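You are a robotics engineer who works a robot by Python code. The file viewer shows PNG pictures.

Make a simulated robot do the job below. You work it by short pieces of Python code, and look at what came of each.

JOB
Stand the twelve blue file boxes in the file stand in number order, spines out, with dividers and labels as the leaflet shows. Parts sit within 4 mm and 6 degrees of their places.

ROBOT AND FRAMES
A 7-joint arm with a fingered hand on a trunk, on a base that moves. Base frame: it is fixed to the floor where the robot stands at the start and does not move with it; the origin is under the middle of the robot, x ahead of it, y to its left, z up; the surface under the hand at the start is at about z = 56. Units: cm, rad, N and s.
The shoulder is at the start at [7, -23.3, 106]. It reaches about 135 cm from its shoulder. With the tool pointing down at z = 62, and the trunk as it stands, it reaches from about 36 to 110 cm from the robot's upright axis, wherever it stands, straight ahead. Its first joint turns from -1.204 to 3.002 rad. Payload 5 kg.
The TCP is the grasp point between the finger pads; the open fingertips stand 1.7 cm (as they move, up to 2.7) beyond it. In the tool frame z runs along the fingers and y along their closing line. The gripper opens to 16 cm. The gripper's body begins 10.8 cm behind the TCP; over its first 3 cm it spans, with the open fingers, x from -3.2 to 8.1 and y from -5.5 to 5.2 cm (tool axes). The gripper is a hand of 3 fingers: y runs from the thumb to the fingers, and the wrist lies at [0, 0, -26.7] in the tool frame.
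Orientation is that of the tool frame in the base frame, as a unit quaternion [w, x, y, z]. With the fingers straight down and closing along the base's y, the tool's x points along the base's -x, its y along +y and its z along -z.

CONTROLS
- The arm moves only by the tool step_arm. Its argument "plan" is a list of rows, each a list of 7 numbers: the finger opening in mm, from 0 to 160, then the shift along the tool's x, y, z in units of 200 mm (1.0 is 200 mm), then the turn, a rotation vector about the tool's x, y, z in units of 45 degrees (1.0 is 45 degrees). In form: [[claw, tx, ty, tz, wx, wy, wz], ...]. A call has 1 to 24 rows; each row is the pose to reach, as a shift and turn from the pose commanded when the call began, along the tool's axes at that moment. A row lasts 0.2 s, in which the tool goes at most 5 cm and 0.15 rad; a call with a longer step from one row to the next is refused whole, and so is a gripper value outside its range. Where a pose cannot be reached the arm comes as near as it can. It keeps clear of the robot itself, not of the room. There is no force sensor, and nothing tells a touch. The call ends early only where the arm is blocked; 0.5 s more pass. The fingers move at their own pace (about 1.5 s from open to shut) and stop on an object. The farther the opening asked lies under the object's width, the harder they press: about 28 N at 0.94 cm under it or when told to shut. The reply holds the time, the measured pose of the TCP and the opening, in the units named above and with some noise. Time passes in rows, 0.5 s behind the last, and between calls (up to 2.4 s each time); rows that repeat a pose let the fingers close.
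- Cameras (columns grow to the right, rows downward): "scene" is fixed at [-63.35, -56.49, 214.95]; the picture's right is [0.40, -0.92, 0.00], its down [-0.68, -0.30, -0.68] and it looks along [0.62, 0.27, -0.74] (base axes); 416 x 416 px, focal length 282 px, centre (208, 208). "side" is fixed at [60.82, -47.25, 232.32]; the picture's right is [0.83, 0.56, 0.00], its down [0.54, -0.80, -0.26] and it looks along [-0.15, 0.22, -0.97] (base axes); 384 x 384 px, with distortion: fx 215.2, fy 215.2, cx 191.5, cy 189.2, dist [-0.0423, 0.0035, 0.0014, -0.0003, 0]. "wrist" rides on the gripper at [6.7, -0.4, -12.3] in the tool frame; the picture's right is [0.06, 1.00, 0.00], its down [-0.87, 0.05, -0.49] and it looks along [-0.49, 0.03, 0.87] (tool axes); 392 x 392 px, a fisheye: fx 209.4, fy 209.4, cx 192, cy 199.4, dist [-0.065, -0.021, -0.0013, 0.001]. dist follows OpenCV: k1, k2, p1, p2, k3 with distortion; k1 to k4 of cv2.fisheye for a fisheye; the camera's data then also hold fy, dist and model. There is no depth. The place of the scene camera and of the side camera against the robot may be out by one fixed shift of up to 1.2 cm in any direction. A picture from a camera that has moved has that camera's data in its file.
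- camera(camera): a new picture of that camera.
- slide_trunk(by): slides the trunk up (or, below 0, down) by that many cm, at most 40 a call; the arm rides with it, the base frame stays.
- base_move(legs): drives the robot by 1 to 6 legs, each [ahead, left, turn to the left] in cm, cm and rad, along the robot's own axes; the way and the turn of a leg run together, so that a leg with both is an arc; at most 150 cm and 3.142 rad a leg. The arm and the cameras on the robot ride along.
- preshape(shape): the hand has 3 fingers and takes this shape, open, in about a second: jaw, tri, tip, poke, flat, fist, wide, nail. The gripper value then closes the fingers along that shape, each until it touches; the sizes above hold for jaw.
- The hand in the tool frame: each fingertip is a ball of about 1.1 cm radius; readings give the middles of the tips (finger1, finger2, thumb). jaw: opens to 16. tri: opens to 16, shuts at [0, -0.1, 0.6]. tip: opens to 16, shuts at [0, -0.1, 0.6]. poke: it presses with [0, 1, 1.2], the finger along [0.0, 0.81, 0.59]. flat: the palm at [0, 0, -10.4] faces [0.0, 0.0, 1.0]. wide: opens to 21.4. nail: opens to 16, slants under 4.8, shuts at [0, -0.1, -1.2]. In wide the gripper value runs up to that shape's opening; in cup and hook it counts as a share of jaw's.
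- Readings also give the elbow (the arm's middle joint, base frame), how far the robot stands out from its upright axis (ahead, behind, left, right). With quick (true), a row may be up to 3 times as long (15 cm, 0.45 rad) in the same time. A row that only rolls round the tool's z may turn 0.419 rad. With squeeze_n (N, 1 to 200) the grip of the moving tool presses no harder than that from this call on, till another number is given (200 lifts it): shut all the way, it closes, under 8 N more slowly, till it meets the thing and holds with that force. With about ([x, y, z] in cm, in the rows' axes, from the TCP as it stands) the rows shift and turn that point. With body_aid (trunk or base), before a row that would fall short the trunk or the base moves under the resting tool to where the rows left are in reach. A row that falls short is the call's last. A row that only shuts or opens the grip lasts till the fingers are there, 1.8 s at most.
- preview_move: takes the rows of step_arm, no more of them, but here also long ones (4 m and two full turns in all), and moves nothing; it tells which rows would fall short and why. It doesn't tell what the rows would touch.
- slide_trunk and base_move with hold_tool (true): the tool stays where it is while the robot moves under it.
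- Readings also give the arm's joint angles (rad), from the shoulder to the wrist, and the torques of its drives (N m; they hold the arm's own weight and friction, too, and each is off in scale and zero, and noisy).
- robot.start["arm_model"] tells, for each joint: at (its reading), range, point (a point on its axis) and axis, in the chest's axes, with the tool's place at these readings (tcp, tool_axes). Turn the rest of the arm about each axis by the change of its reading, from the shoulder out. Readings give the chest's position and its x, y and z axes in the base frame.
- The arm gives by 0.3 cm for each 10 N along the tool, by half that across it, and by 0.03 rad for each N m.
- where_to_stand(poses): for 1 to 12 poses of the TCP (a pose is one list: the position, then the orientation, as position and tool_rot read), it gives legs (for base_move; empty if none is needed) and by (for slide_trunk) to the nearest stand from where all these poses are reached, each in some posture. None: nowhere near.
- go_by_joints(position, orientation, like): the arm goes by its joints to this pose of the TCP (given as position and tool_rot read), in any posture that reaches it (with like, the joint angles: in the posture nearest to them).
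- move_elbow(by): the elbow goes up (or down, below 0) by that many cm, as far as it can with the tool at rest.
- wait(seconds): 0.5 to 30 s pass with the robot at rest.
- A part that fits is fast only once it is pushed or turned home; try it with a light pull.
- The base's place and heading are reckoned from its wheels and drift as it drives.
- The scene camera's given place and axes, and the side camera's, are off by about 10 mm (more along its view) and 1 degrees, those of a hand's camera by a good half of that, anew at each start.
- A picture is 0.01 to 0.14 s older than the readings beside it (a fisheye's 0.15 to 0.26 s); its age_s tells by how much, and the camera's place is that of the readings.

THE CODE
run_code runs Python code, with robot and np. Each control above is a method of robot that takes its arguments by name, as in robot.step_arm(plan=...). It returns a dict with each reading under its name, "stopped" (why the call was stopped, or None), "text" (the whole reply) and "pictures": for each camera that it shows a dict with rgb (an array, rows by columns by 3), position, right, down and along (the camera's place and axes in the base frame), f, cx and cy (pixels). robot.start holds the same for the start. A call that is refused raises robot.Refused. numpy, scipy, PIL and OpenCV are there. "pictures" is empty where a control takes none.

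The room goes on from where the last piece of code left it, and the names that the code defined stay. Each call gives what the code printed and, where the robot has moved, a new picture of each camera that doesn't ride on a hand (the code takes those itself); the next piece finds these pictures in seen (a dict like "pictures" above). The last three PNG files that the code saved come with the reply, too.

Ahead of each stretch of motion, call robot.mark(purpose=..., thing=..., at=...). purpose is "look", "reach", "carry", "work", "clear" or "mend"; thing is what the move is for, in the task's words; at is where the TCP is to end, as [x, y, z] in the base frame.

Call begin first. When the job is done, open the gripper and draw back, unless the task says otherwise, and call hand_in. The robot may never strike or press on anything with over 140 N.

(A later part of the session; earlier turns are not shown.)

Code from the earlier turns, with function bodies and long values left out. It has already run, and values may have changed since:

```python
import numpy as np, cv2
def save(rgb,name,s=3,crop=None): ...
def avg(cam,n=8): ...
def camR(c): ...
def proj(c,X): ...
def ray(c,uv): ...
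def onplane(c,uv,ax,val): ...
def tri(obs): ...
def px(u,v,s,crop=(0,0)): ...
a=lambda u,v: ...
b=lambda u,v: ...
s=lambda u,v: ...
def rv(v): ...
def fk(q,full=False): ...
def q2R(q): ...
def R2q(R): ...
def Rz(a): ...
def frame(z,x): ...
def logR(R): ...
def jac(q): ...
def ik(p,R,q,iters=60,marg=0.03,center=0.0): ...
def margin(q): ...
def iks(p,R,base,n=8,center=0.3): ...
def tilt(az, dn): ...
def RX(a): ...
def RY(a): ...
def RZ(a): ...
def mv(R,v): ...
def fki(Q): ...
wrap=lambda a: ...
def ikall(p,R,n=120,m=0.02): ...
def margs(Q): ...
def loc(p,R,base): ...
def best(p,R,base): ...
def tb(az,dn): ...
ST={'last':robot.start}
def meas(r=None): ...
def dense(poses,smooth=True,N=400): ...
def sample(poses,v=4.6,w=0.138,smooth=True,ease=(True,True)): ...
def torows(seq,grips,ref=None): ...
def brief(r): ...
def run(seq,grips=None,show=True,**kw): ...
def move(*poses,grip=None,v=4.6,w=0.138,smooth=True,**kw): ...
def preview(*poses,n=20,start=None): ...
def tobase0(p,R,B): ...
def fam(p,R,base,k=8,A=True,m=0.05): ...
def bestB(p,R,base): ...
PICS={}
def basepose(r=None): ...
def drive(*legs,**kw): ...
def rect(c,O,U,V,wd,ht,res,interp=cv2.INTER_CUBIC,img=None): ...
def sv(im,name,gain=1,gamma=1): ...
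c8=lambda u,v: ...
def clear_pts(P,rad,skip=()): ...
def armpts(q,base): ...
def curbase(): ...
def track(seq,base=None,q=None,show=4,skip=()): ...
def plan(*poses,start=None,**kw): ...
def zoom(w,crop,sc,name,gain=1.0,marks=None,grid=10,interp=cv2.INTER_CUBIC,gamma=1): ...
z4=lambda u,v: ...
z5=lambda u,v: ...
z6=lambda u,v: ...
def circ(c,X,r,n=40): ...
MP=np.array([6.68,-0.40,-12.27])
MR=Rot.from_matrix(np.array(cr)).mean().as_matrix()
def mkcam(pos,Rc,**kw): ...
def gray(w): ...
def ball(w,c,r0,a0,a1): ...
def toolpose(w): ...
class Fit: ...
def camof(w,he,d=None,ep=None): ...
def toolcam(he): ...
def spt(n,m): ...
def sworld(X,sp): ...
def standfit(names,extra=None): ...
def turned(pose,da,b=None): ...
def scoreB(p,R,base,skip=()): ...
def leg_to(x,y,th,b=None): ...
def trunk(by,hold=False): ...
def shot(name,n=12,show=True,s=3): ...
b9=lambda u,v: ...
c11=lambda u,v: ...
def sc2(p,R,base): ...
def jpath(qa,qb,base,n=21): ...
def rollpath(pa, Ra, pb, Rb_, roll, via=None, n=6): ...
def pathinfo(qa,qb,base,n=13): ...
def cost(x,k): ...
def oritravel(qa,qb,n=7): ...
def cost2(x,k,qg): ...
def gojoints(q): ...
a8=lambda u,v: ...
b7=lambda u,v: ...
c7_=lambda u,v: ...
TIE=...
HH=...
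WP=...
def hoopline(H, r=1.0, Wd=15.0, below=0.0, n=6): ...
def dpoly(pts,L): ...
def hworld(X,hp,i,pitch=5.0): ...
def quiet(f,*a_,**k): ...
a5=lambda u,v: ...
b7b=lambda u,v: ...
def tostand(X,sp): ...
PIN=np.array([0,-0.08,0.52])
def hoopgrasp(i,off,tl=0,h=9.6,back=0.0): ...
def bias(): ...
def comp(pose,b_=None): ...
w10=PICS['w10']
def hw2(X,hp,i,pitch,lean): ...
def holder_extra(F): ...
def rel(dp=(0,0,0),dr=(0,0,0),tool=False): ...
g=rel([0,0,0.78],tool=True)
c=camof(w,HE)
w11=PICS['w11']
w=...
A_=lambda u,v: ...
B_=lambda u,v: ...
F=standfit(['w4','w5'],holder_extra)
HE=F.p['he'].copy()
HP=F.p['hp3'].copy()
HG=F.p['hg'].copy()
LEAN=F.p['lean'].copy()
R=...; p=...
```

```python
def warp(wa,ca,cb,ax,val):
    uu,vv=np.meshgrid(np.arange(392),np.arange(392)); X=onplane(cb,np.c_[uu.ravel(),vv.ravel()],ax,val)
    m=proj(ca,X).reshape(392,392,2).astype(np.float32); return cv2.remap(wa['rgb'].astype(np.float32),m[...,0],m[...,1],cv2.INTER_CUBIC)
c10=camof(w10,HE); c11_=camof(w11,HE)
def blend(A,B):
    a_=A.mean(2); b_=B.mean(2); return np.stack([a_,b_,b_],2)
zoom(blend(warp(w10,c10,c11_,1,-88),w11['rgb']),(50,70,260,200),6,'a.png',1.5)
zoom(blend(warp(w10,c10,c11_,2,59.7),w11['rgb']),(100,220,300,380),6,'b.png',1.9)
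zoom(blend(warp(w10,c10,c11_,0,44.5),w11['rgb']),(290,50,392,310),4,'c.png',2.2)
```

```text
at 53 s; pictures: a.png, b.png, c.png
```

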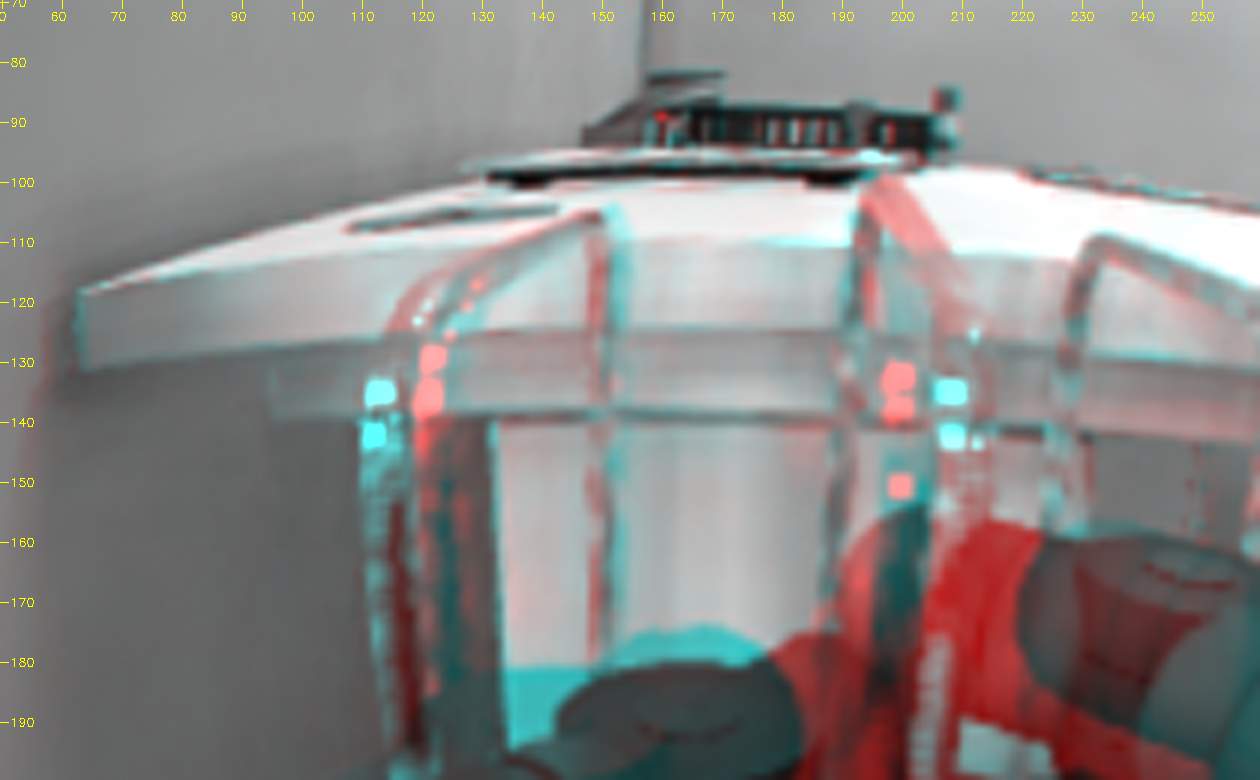

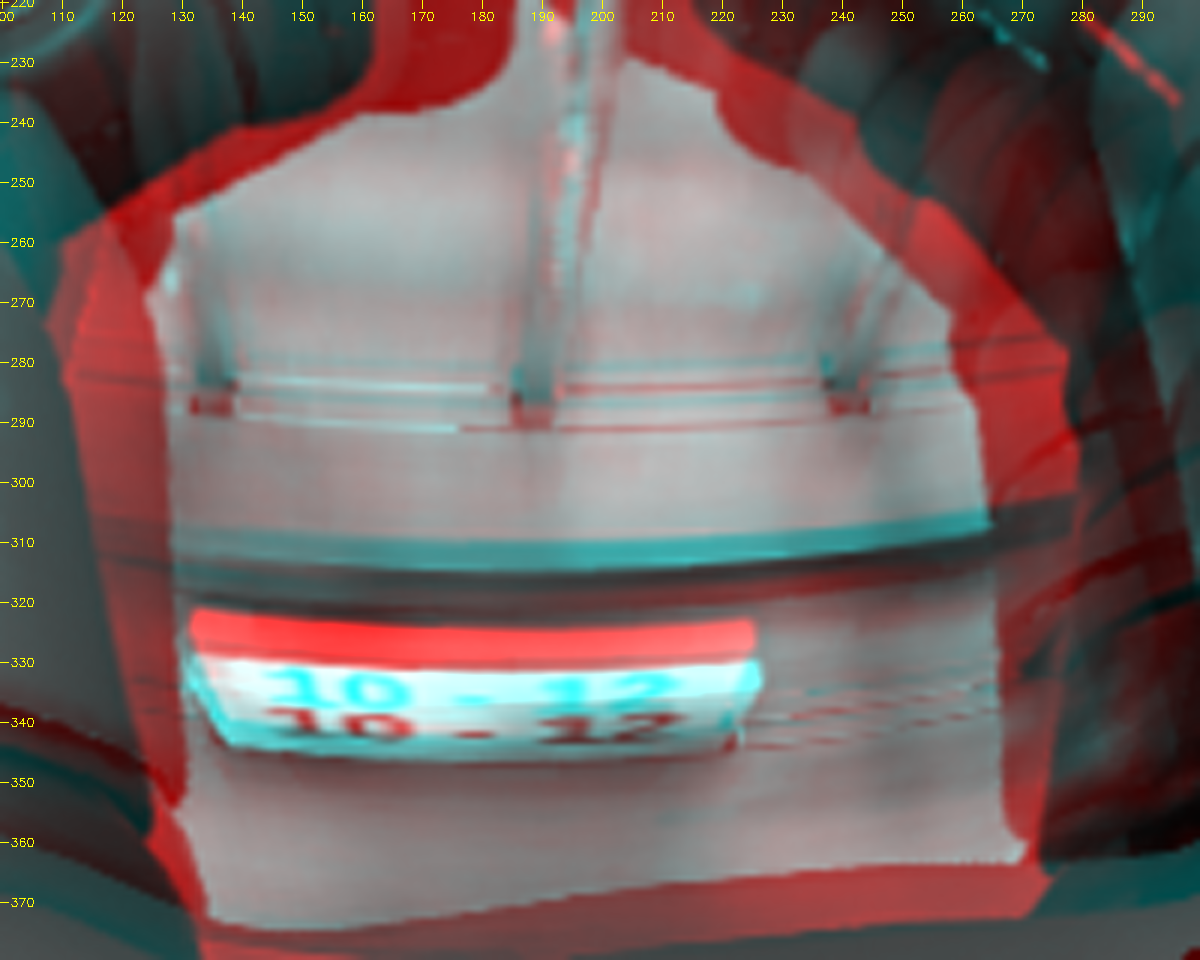

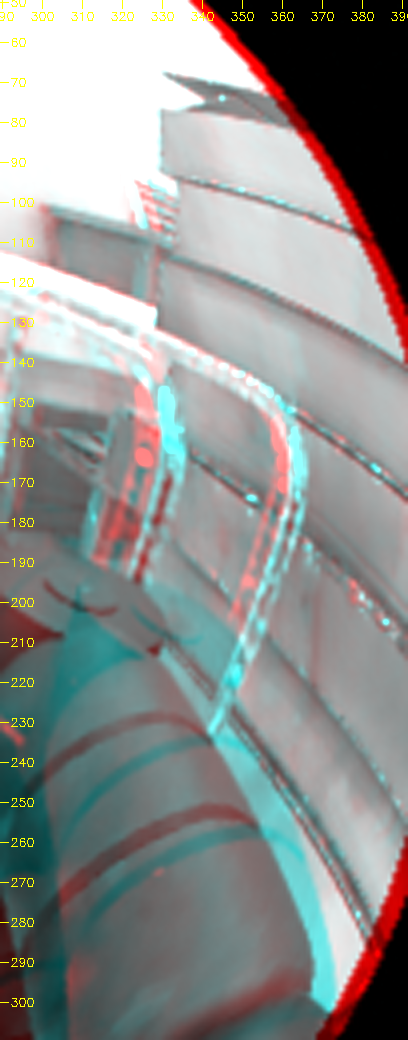

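```python
robot.mark(purpose='mend',thing='divider',at=[float(x) for x in rel([0,0,-0.7],tool=True)[0]])
g0=ST['cmd']; g1=rel([0,0,-0.3],tool=True); g2=rel([0,0,-0.7],tool=True)
run([g0,g1,g2,g2],[16,16,16,16])
print(ST['last']['fingertips'],ST['last']['joint torques'])
w=shot('w12',16,show=False); c=camof(w,HE)
zoom(w,(100,90,300,210),7,'a.png',1.35); zoom(w,(115,200,265,350),8,'b.png',1.9)
```

```text
t 54.5 stop None pos [64.75, -69.61, 69.52] open 1.58 q [0.632, 0.225, 1.538, 1.117, 0.578, 0.524, 1.166] elbow [31.78, -6.31, 84.66] base [-22.59, 4.46, 0.598] chest [-22.09, 3.91, 127.97]
  err [ 0.01  0.11 -0.05] [0.26 0.19 0.18]
[[1.48, 1.76, 0.62], [-1.44, 1.81, 0.61], [-0.05, -1.97, 0.49]] [33.22, 27.78, -13.14, 14.29, -1.17, 1.67, 0.14]
at 55 s; pictures: scene, side, a.png, b.png
```

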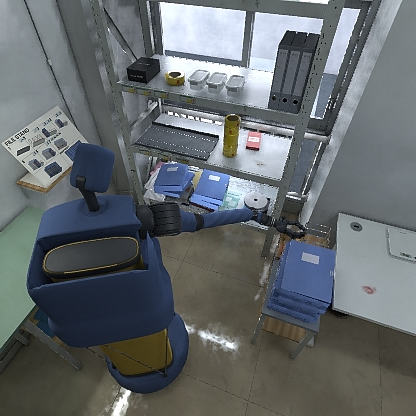

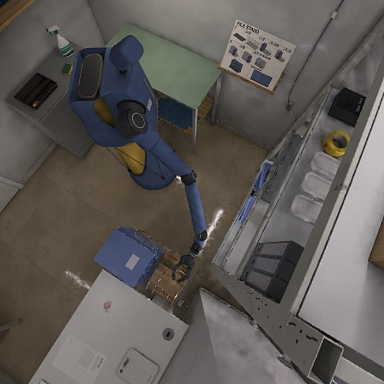

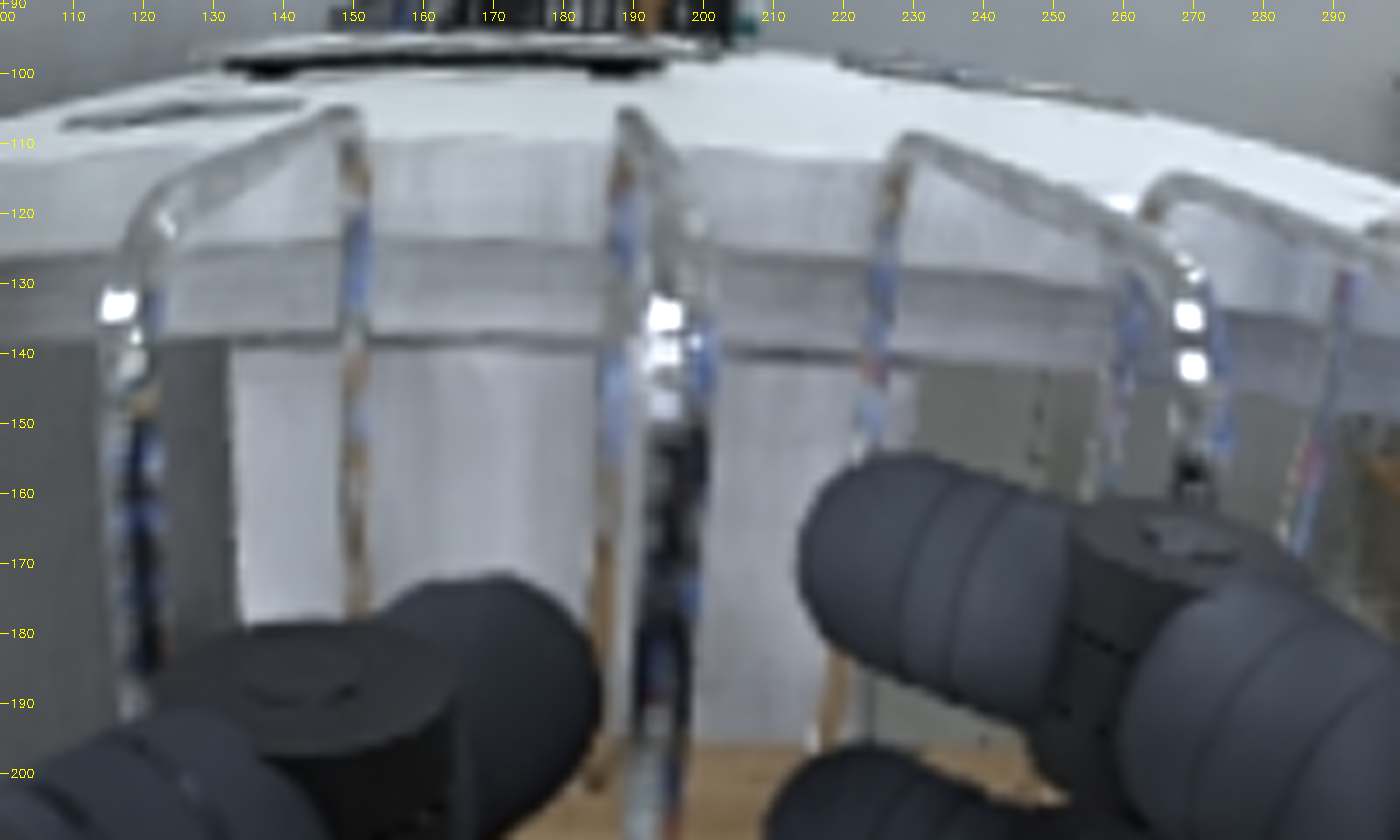

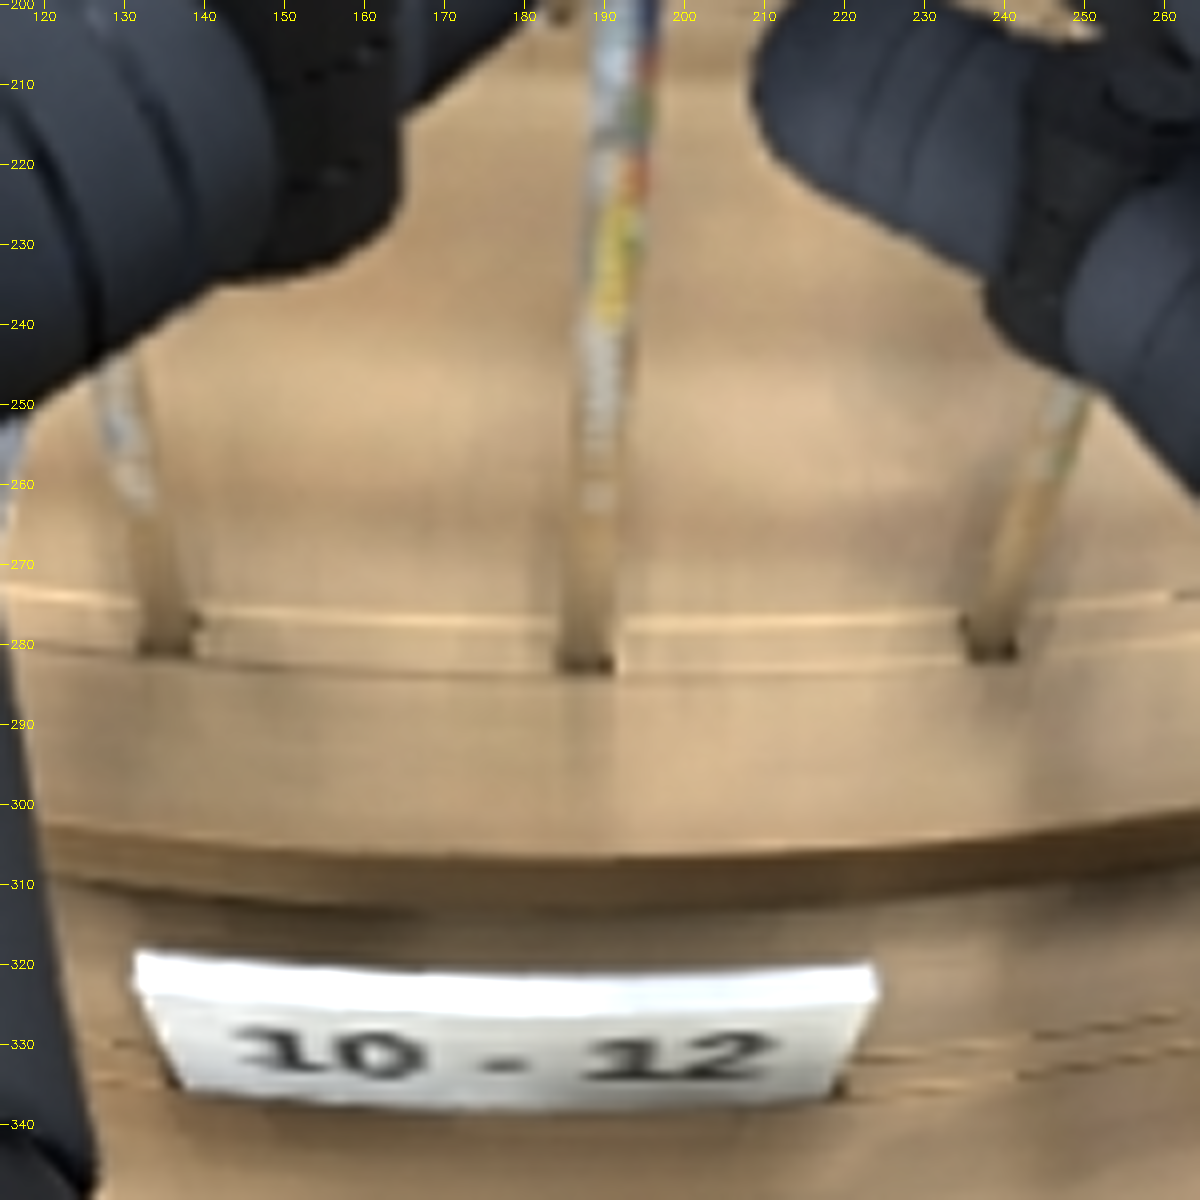

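```python
for k in ('whTL','whTR'): TIE.pop(k)
HH11=HH.pop('w11'); WP11=WP.pop('w11')
F=standfit(['w4','w5'],holder_extra)
HE=F.p['he'].copy(); M0=F.p['m'].copy(); SP1=F.p['sp1'].copy(); HP=F.p['hp3'].copy(); HG=F.p['hg'].copy(); LEAN=F.p['lean'].copy()
def holderfit(w,hh,wp={},hp0=None,sig=(1,1,.1,.03)):
    G=Fit(); G.add('hp',HP if hp0 is None else hp0,sig); G.add('d',np.zeros(6),[1e-3]*3+[.002]*3); G.add('lean',np.zeros(5),.015)
    def f(P):
        c=camof(w,HE,P['d']); X=np.vstack([hworld([0 if k[0]=='F' else 15,0,0],P['hp'],k[1]) for k in hh]); out=list(((proj(c,X)-list(hh.values()))/.6).ravel())
        for i,pts in wp.items(): out+=list(dpoly(pts,proj(c,hw2(hoopline(HG[0],HG[1]),P['hp'],i,5,P['lean'][i])))/.6)
        return np.array(out)
    G.fs.append(f); G.solve(); print('hp',G.p['hp'],G.sd['hp'],'lean',G.p['lean'].round(3),'res',f(G.p).round(1)); return G.p['hp'],G.p['lean']
A_=lambda u,v:px(u,v,7,(100,90)); B_=lambda u,v:px(u,v,8,(115,200))
w12=PICS['w12']
HP,LEAN=holderfit(w12,{('F',4):B_(168,636),('F',3):B_(586,650),('F',2):B_(990,639),('B',3):A_(595,780)},
 {4:[A_(135,650),A_(131,500),A_(130,400),A_(134,300),A_(165,205),A_(250,160),A_(353,180),A_(356,330),A_(356,560),B_(118,400),B_(155,570)],
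  3:[A_(655,800),A_(663,680),A_(672,520),A_(678,400),A_(681,260),A_(622,200),A_(613,420),A_(603,620),B_(612,280),B_(598,450),B_(590,580)],
  2:[A_(1200,450),A_(1203,350),A_(1180,262),A_(1080,205),A_(960,157),A_(886,250),A_(872,400),B_(1062,420),B_(1012,570)]})
p,R=w12['tp']; print('leg in tool',(hw2([[0,0,8],[0,0,9.6],[0,0,11]],HP,3,5,LEAN[3])-p)@R)
```

```text
hp [ 50.09 -71.21  59.75  -1.51] [0.03 0.07 0.03 0.  ] lean [ 0.  0. -0. -0.  0.] res [ 0.2 -0.5 -0.4  0.4 -0.1 -0.2 -0.2  0.3 -2.   0.1  1.   0.3  0.1  1.   0.9 -0.1  0.3 -0.5  0.   0.4  0.4 -0.  -0.4 -0.3  0.3 -0.4 -0.3  0.4 -0.
  0.2 -0.9 -0.2  1.   0.8 -0.2 -0.2 -0.5 -0.3 -0.3]
leg in tool [[-1.74 -0.3   0.65]
 [-0.14 -0.3   0.64]
 [ 1.26 -0.31  0.64]]
at 55 s; pictures: none, as the robot has not moved
```

```python
g=rel([0,-0.2,-0.05],tool=True)
run([g,g,g],[16,2.5,2.5])
print(ST['last']['fingertips'],ST['last']['joint torques'])
w=shot('w13',16,show=False); c=camof(w,HE)
zoom(w,(130,90,290,300),5,'a.png',1.6,[(proj(c,hw2(hoopline(HG[0],HG[1]),HP,i,5,LEAN[i])),(255,0,0),1) for i in (2,3,4)]+[(proj(toolcam(HE),ST['last']['fingertips']),(0,255,0))])
p,R=w['tp']; print('leg in tool',R.T@(hw2([0,0,9.6],HP,3,5,LEAN[3])[0]-p))
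```

```text
t 56.1 stop None pos [64.98, -69.43, 69.51] open 0.0 q [0.634, 0.227, 1.538, 1.112, 0.578, 0.527, 1.166] elbow [32.15, -6.5, 84.4] base [-22.59, 4.46, 0.598] chest [-22.1, 3.93, 127.97]
  err [ 0.05  0.24 -0.06] [0.26 0.3  0.06]
[[1.44, 0.46, 0.42], [-1.44, 0.56, 0.38], [0.08, -0.35, 0.11]] [32.5, 27.86, -12.08, 15.06, -1.19, 1.18, 0.05]
leg in tool [-0.18 -0.08  0.86]
at 56 s; pictures: scene, side, a.png
```

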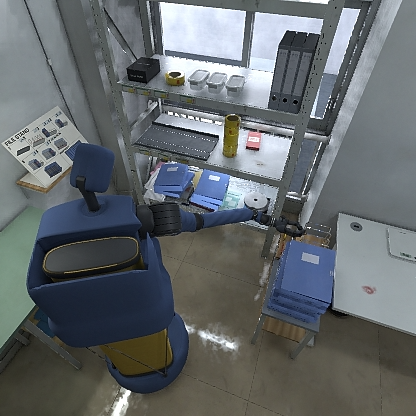

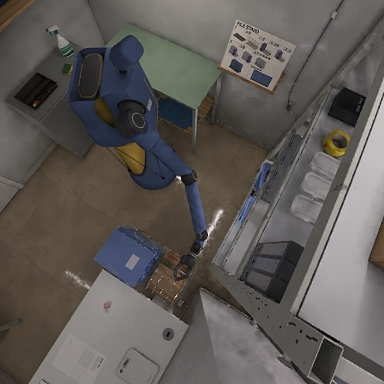

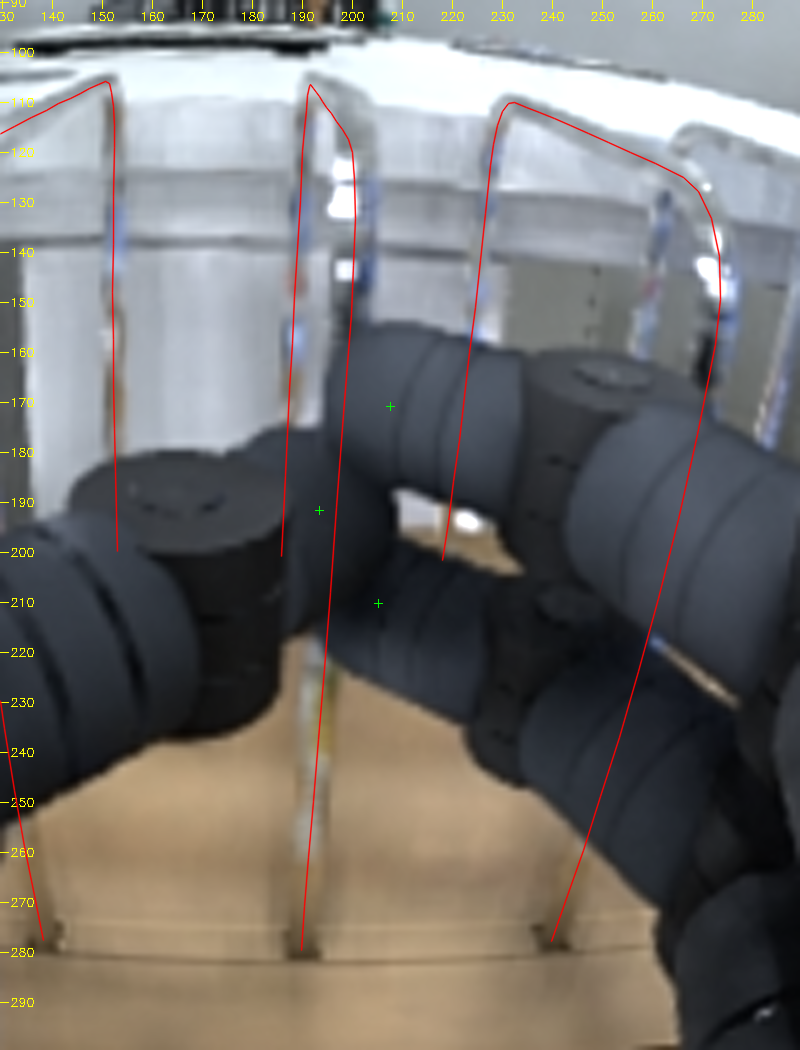

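```python
robot.mark(purpose='mend',thing='divider',at=[float(x) for x in rel([0,0,0.12],tool=True)[0]])
g0=ST['cmd']; g=rel([0,0,0.15],tool=True)
run([g0,g0,g,g],[13,13,13,6.2],squeeze_n=5)
print(ST['last']['fingertips'],ST['last']['joint torques'])
w=shot('w14',16,show=False); c=camof(w,HE)
zoom(w,(130,90,290,300),5,'a.png',1.6,[(proj(c,hw2(hoopline(HG[0],HG[1]),HP,i,5,LEAN[i])),(255,0,0),1) for i in (2,3,4)]+[(proj(toolcam(HE),ST['last']['fingertips']),(0,255,0))])
zoom(w,(165,145,235,230),12,'b.png',2.2)
p,R=w['tp']; print('leg in tool',R.T@(hw2([0,0,9.6],HP,3,5,LEAN[3])[0]-p))
```

```text
t 58.2 stop None pos [65.03, -69.77, 69.41] open 0.78 q [0.632, 0.229, 1.538, 1.112, 0.578, 0.525, 1.166] elbow [31.52, -6.17, 84.4] base [-22.59, 4.46, 0.598] chest [-22.08, 3.89, 127.97]
  err [ 0.09  0.05 -0.16] [ 0.26  0.19 -0.05]
[[1.48, 1.35, 0.62], [-1.47, 1.46, 0.55], [0.01, -1.47, 0.38]] [33.45, 27.16, -12.79, 14.53, -1.13, 1.57, 0.02]
leg in tool [-0.   -0.05  0.54]
at 58 s; pictures: scene, side, a.png, b.png
```

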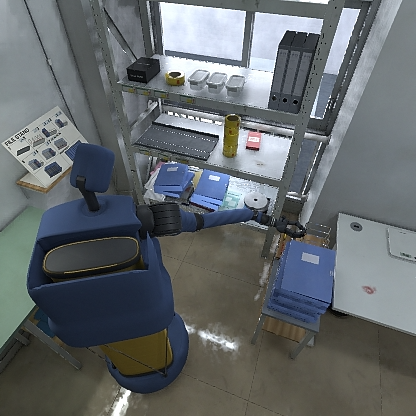

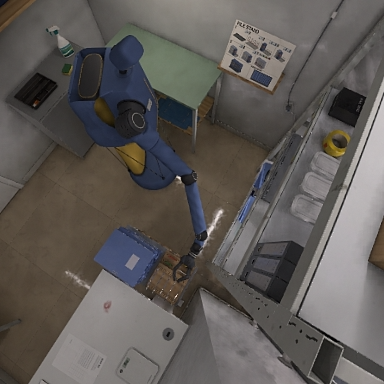

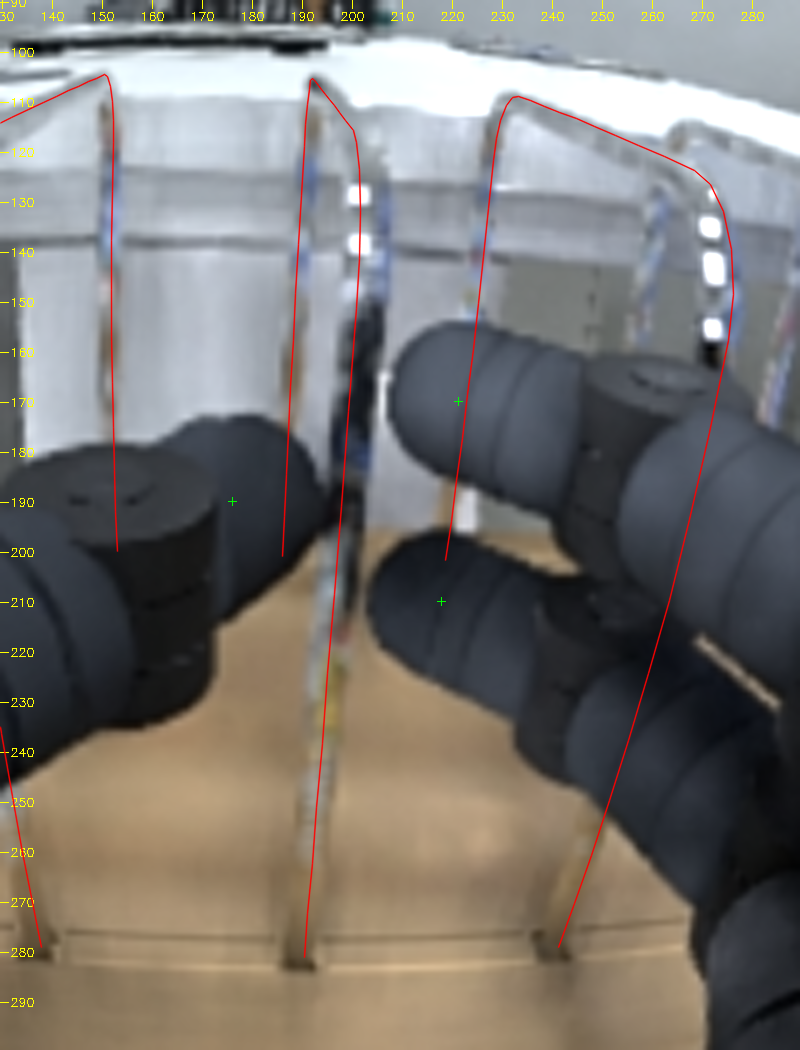

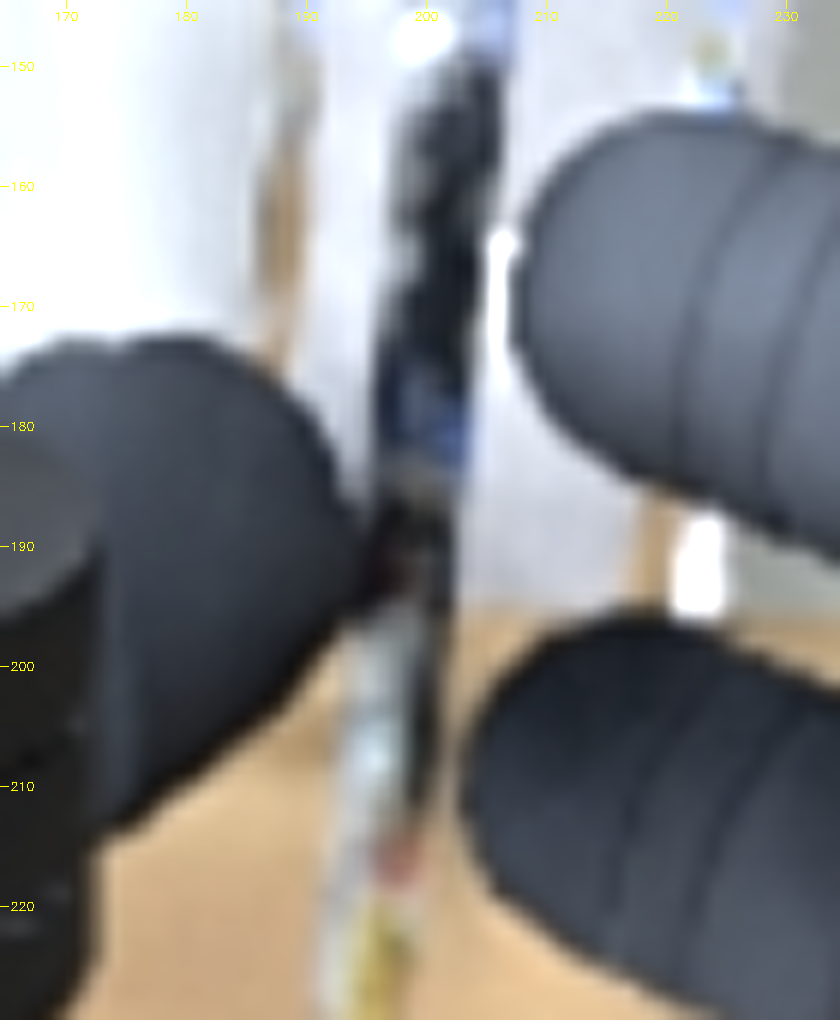

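```python
g=ST['cmd']
run([g],[0],squeeze_n=5)
print(ST['last']['fingertips'],ST['last']['joint torques'])
w=shot('w15',16,show=False); c=camof(w,HE)
zoom(w,(130,90,290,300),5,'a.png',1.6,[(proj(c,hw2(hoopline(HG[0],HG[1]),HP,i,5,LEAN[i])),(255,0,0),1) for i in (2,3,4)]+[(proj(toolcam(HE),ST['last']['fingertips']),(0,255,0))])
zoom(w,(165,145,235,230),12,'b.png',2.2)
p,R=w['tp']; print('leg in tool',R.T@(hw2([0,0,9.6],HP,3,5,LEAN[3])[0]-p))
```

```text
t 60.0 stop None pos [64.99, -69.77, 69.43] open 0.0 q [0.632, 0.229, 1.538, 1.112, 0.576, 0.525, 1.166] elbow [32.06, -6.46, 84.63] base [-22.59, 4.46, 0.598] chest [-22.09, 3.92, 127.97]
  err [ 0.05  0.05 -0.14] [0.14 0.19 0.06]
[[1.58, 0.99, 0.72], [-1.49, 0.99, 0.63], [0.03, -1.3, 0.47]] [31.26, 28.26, -12.36, 15.32, -1.24, 1.42, -0.01]
leg in tool [-0.03 -0.08  0.54]
at 60 s; pictures: scene, side, a.png, b.png
```

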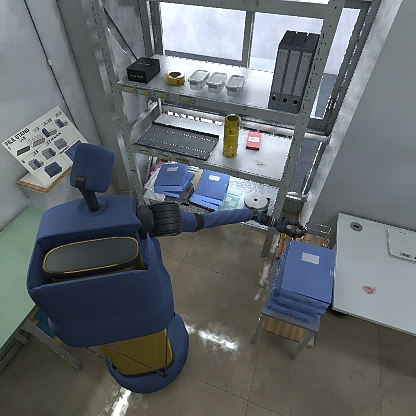

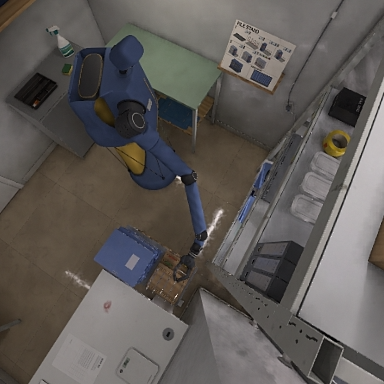

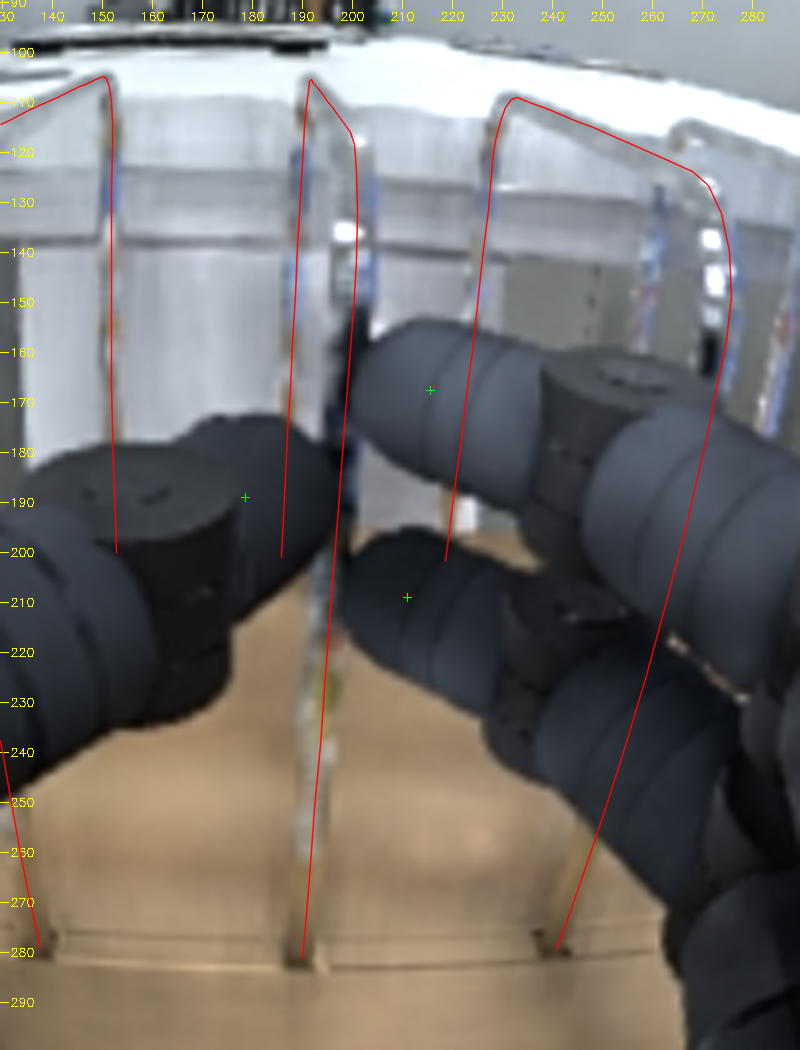

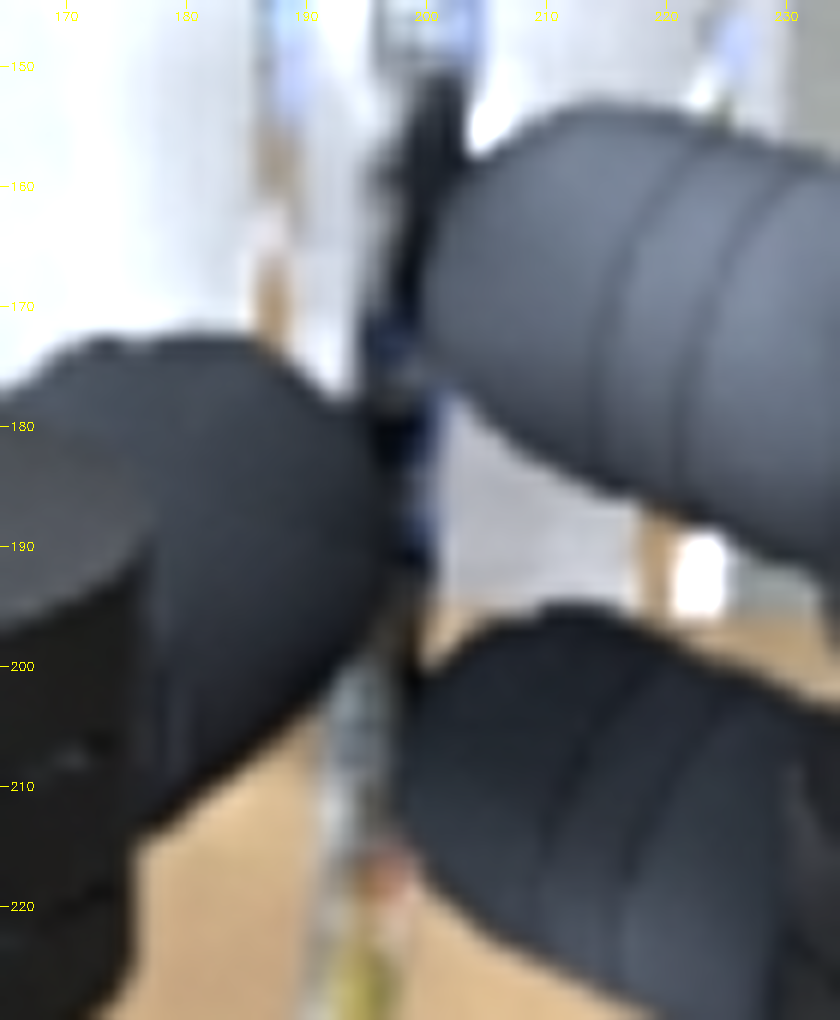

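```python
robot.mark(purpose='carry',thing='divider',at=[float(x) for x in rel([0,0,1.1])[0]])
run([rel([0,0,.5]),rel([0,0,1.1])],0)
print(ST['last']['fingertips'],ST['last']['joint torques'])
w=shot('w16',16,show=False); tc=toolcam(HE)
p,R=PICS['w15']['tp']; HT=(hw2(hoopline(HG[0],HG[1],below=0),HP,3,5,LEAN[3])-p)@R
zoom(w,(130,90,290,300),5,'a.png',1.6,[(proj(tc,HT),(255,0,0),1)]+[(proj(toolcam(HE),ST['last']['fingertips']),(0,255,0))])
zoom(blend(PICS['w15']['rgb'],w['rgb']),(150,90,260,300),5,'b.png',1.6)
```

```text
t 60.9 stop None pos [64.9, -69.74, 70.47] open 0.0 q [0.635, 0.225, 1.531, 1.136, 0.579, 0.508, 1.154] elbow [31.67, -6.15, 84.57] base [-22.59, 4.45, 0.598] chest [-22.09, 3.9, 127.97]
  err [-0.04  0.08 -0.2 ] [0.2  0.24 0.12]
[[1.55, 0.59, 0.69], [-1.51, 0.74, 0.66], [-0.01, -0.86, 0.29]] [32.05, 27.34, -12.52, 14.7, -1.27, 1.58, 0.16]
at 61 s; pictures: scene, side, a.png, b.png
```

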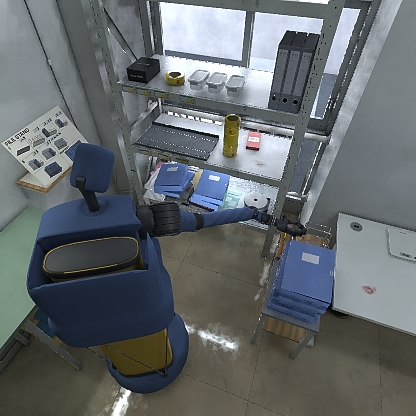

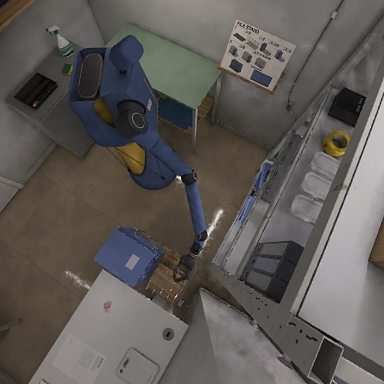

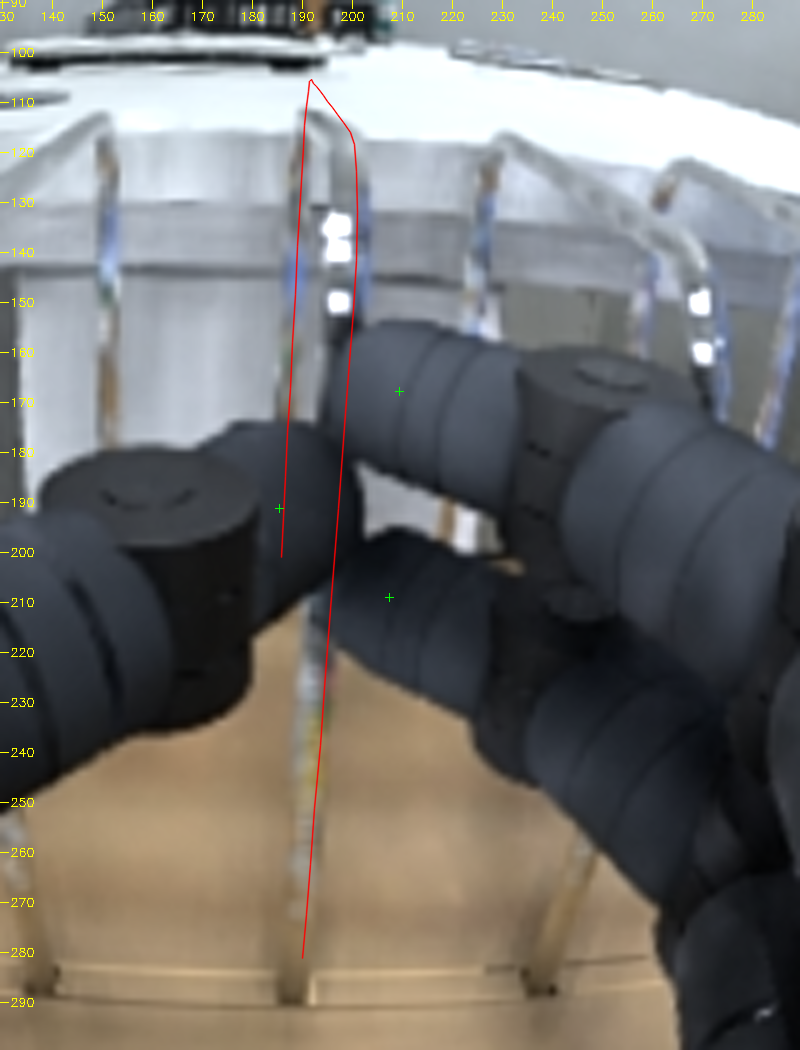

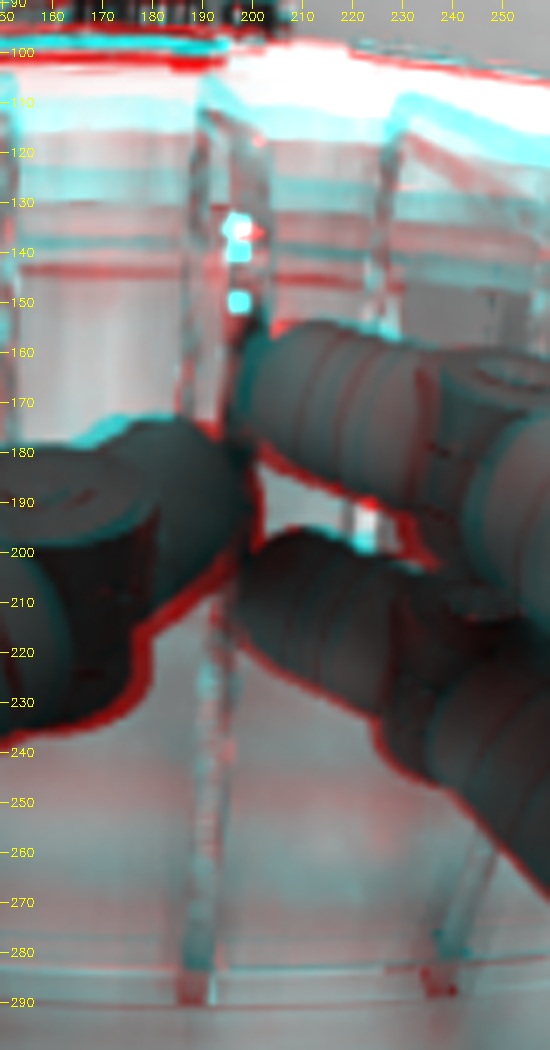

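```python
hov=rel([0,0,-4.5],tool=True)
robot.mark(purpose='mend',thing='divider',at=[float(x) for x in hov[0]])
move(hov,grip=0,v=2.5)
r=robot.preshape(shape='nail'); ST['last']=r; print(r['text'])
run([ST['cmd']],[14])
print(ST['last']['fingertips'])
w=shot('w17',16)
```

```text
t 62.5 stop None pos [64.93, -65.23, 70.77] open 0.0 q [0.654, 0.159, 1.513, 1.192, 0.595, 0.525, 1.145] elbow [30.68, -2.39, 84.59] base [-22.59, 4.46, 0.598] chest [-22.08, 3.94, 127.97]
  err [0.08 0.09 0.11] [0.31 0.25 0.12]
time_s: 63.4
position: [64.9, -65.24, 70.76]
tool_rot: [0.495, 0.506, -0.495, 0.504]
opening: 14.89
shape: nail
fingertips: [[1.55, 8.74, 0.7], [-1.52, 8.13, 0.89], [-0.04, -8.79, 0.62]]
joint angles: [0.654, 0.159, 1.513, 1.192, 0.595, 0.524, 1.145]
joint torques: [35.73, 23.43, -14.31, 14.15, -1.24, 1.59, 0.04]
elbow: [31.08, -2.13, 84.56]
trunk travel left (down, up): [-66.9, 27.1]
robot x, y, heading: [-22.59, 4.46, 0.598]
stands out: [58.2, 28.0, 28.0, 113.7]
chest position: [-22.09, 3.93, 127.97]
chest axes: [[0.8242, 0.5663, -0.0034], [-0.5663, 0.8242, 0.005], [0.0056, -0.0022, 1.0]]
t 66.9 stop None pos [64.9, -65.24, 70.76] open 1.44 q [0.654, 0.159, 1.513, 1.192, 0.595, 0.524, 1.145] elbow [31.08, -2.13, 84.56] base [-22.59, 4.45, 0.598] chest [-22.09, 3.93, 127.97]
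  err [0.05 0.08 0.1 ] [0.26 0.19 0.18]
[[1.52, 1.55, -1.27], [-1.52, 1.72, -1.21], [0.01, -1.76, -1.43]]
at 67 s; pictures: scene, side, w17.png
```

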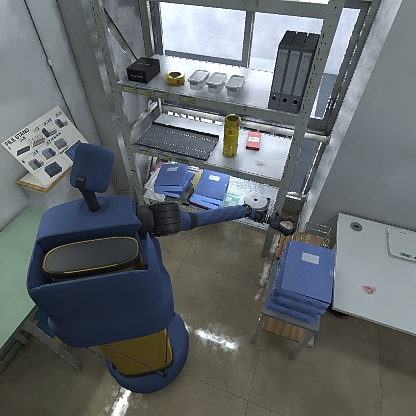

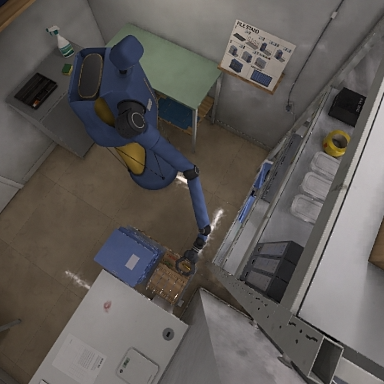

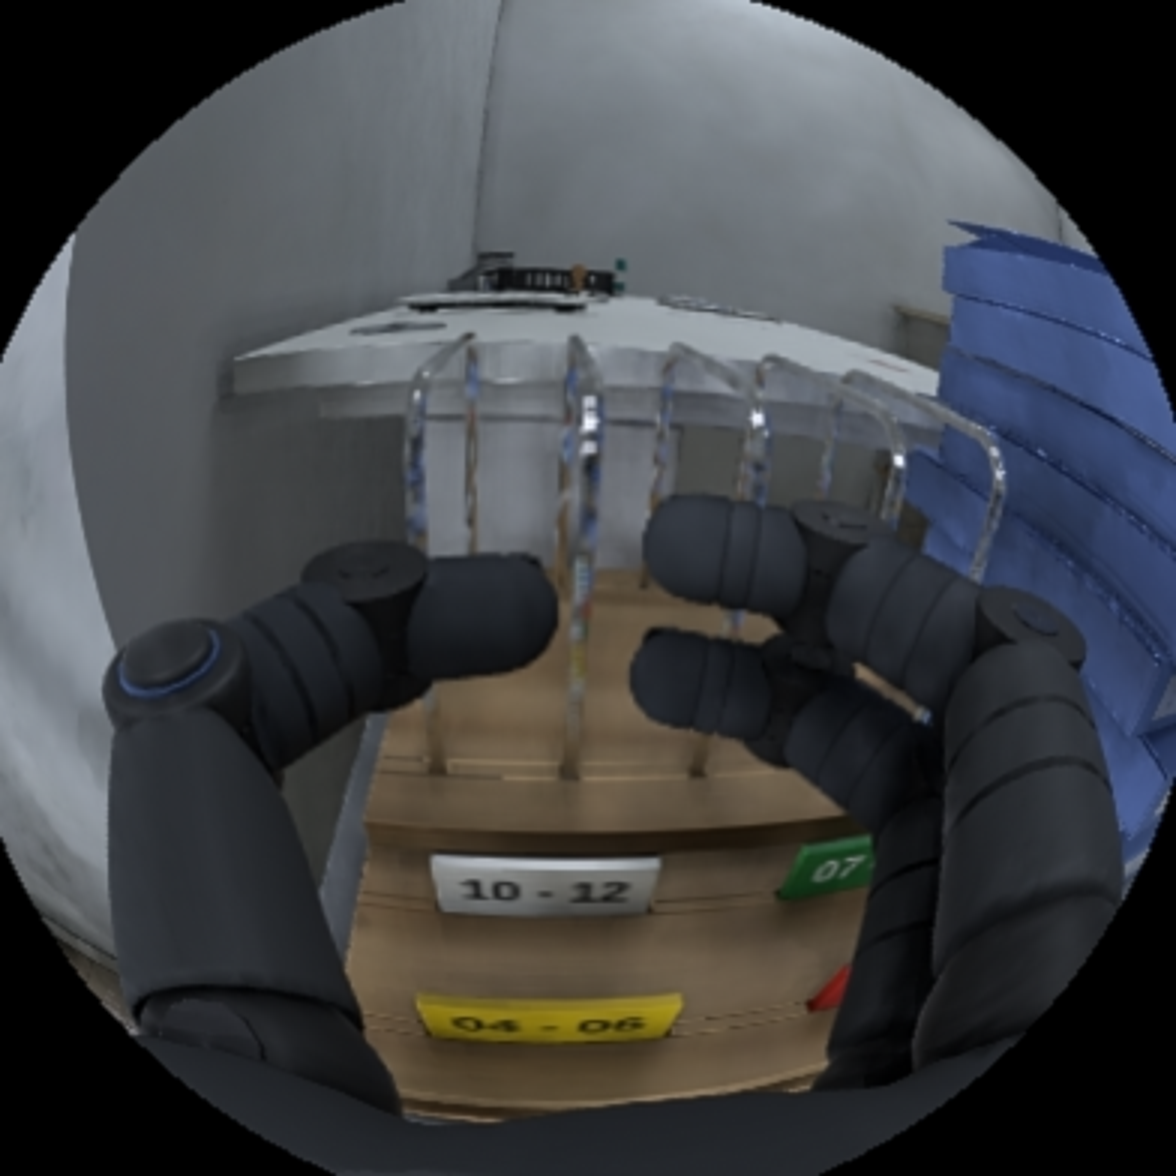

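```python
w17=PICS['w17']=dict(PICS['w17'],rgb=avg('wrist',48)['rgb']); tc=toolcam(HE)
tp_=ST['last']['fingertips']
zoom(w17,(150,155,250,250),13,'a.png',2.2,[(circ(tc,np.array(t),r_),(255,0,0),1) for t,r_ in zip(tp_,(1.,1.,1.1))],gamma=.8)
zoom(w17,(150,155,250,250),13,'b.png',2.6,gamma=.7)
print('f1 DIP',onplane(tc,[s(838,520)],0,2.6),'PIP',onplane(tc,[s(1035,618)],0,2.7),'th IP',onplane(tc,[s(364,567)],0,1.3),'MCP',onplane(tc,[s(170,657)],0,1.5))
print('nails',onplane(tc,[s(533,560)],0,0),onplane(tc,[s(655,632)],0,-1.5))
```

```text
f1 DIP [[ 2.6   4.09 -2.  ]] PIP [[ 2.7   6.54 -5.39]] th IP [[ 1.3  -4.28 -2.24]] MCP [[ 1.5  -6.47 -5.63]]
nails [[ 0.   -1.41  0.93]] [[-1.5   1.48  0.52]]
at 67 s; pictures: a.png, b.png
```

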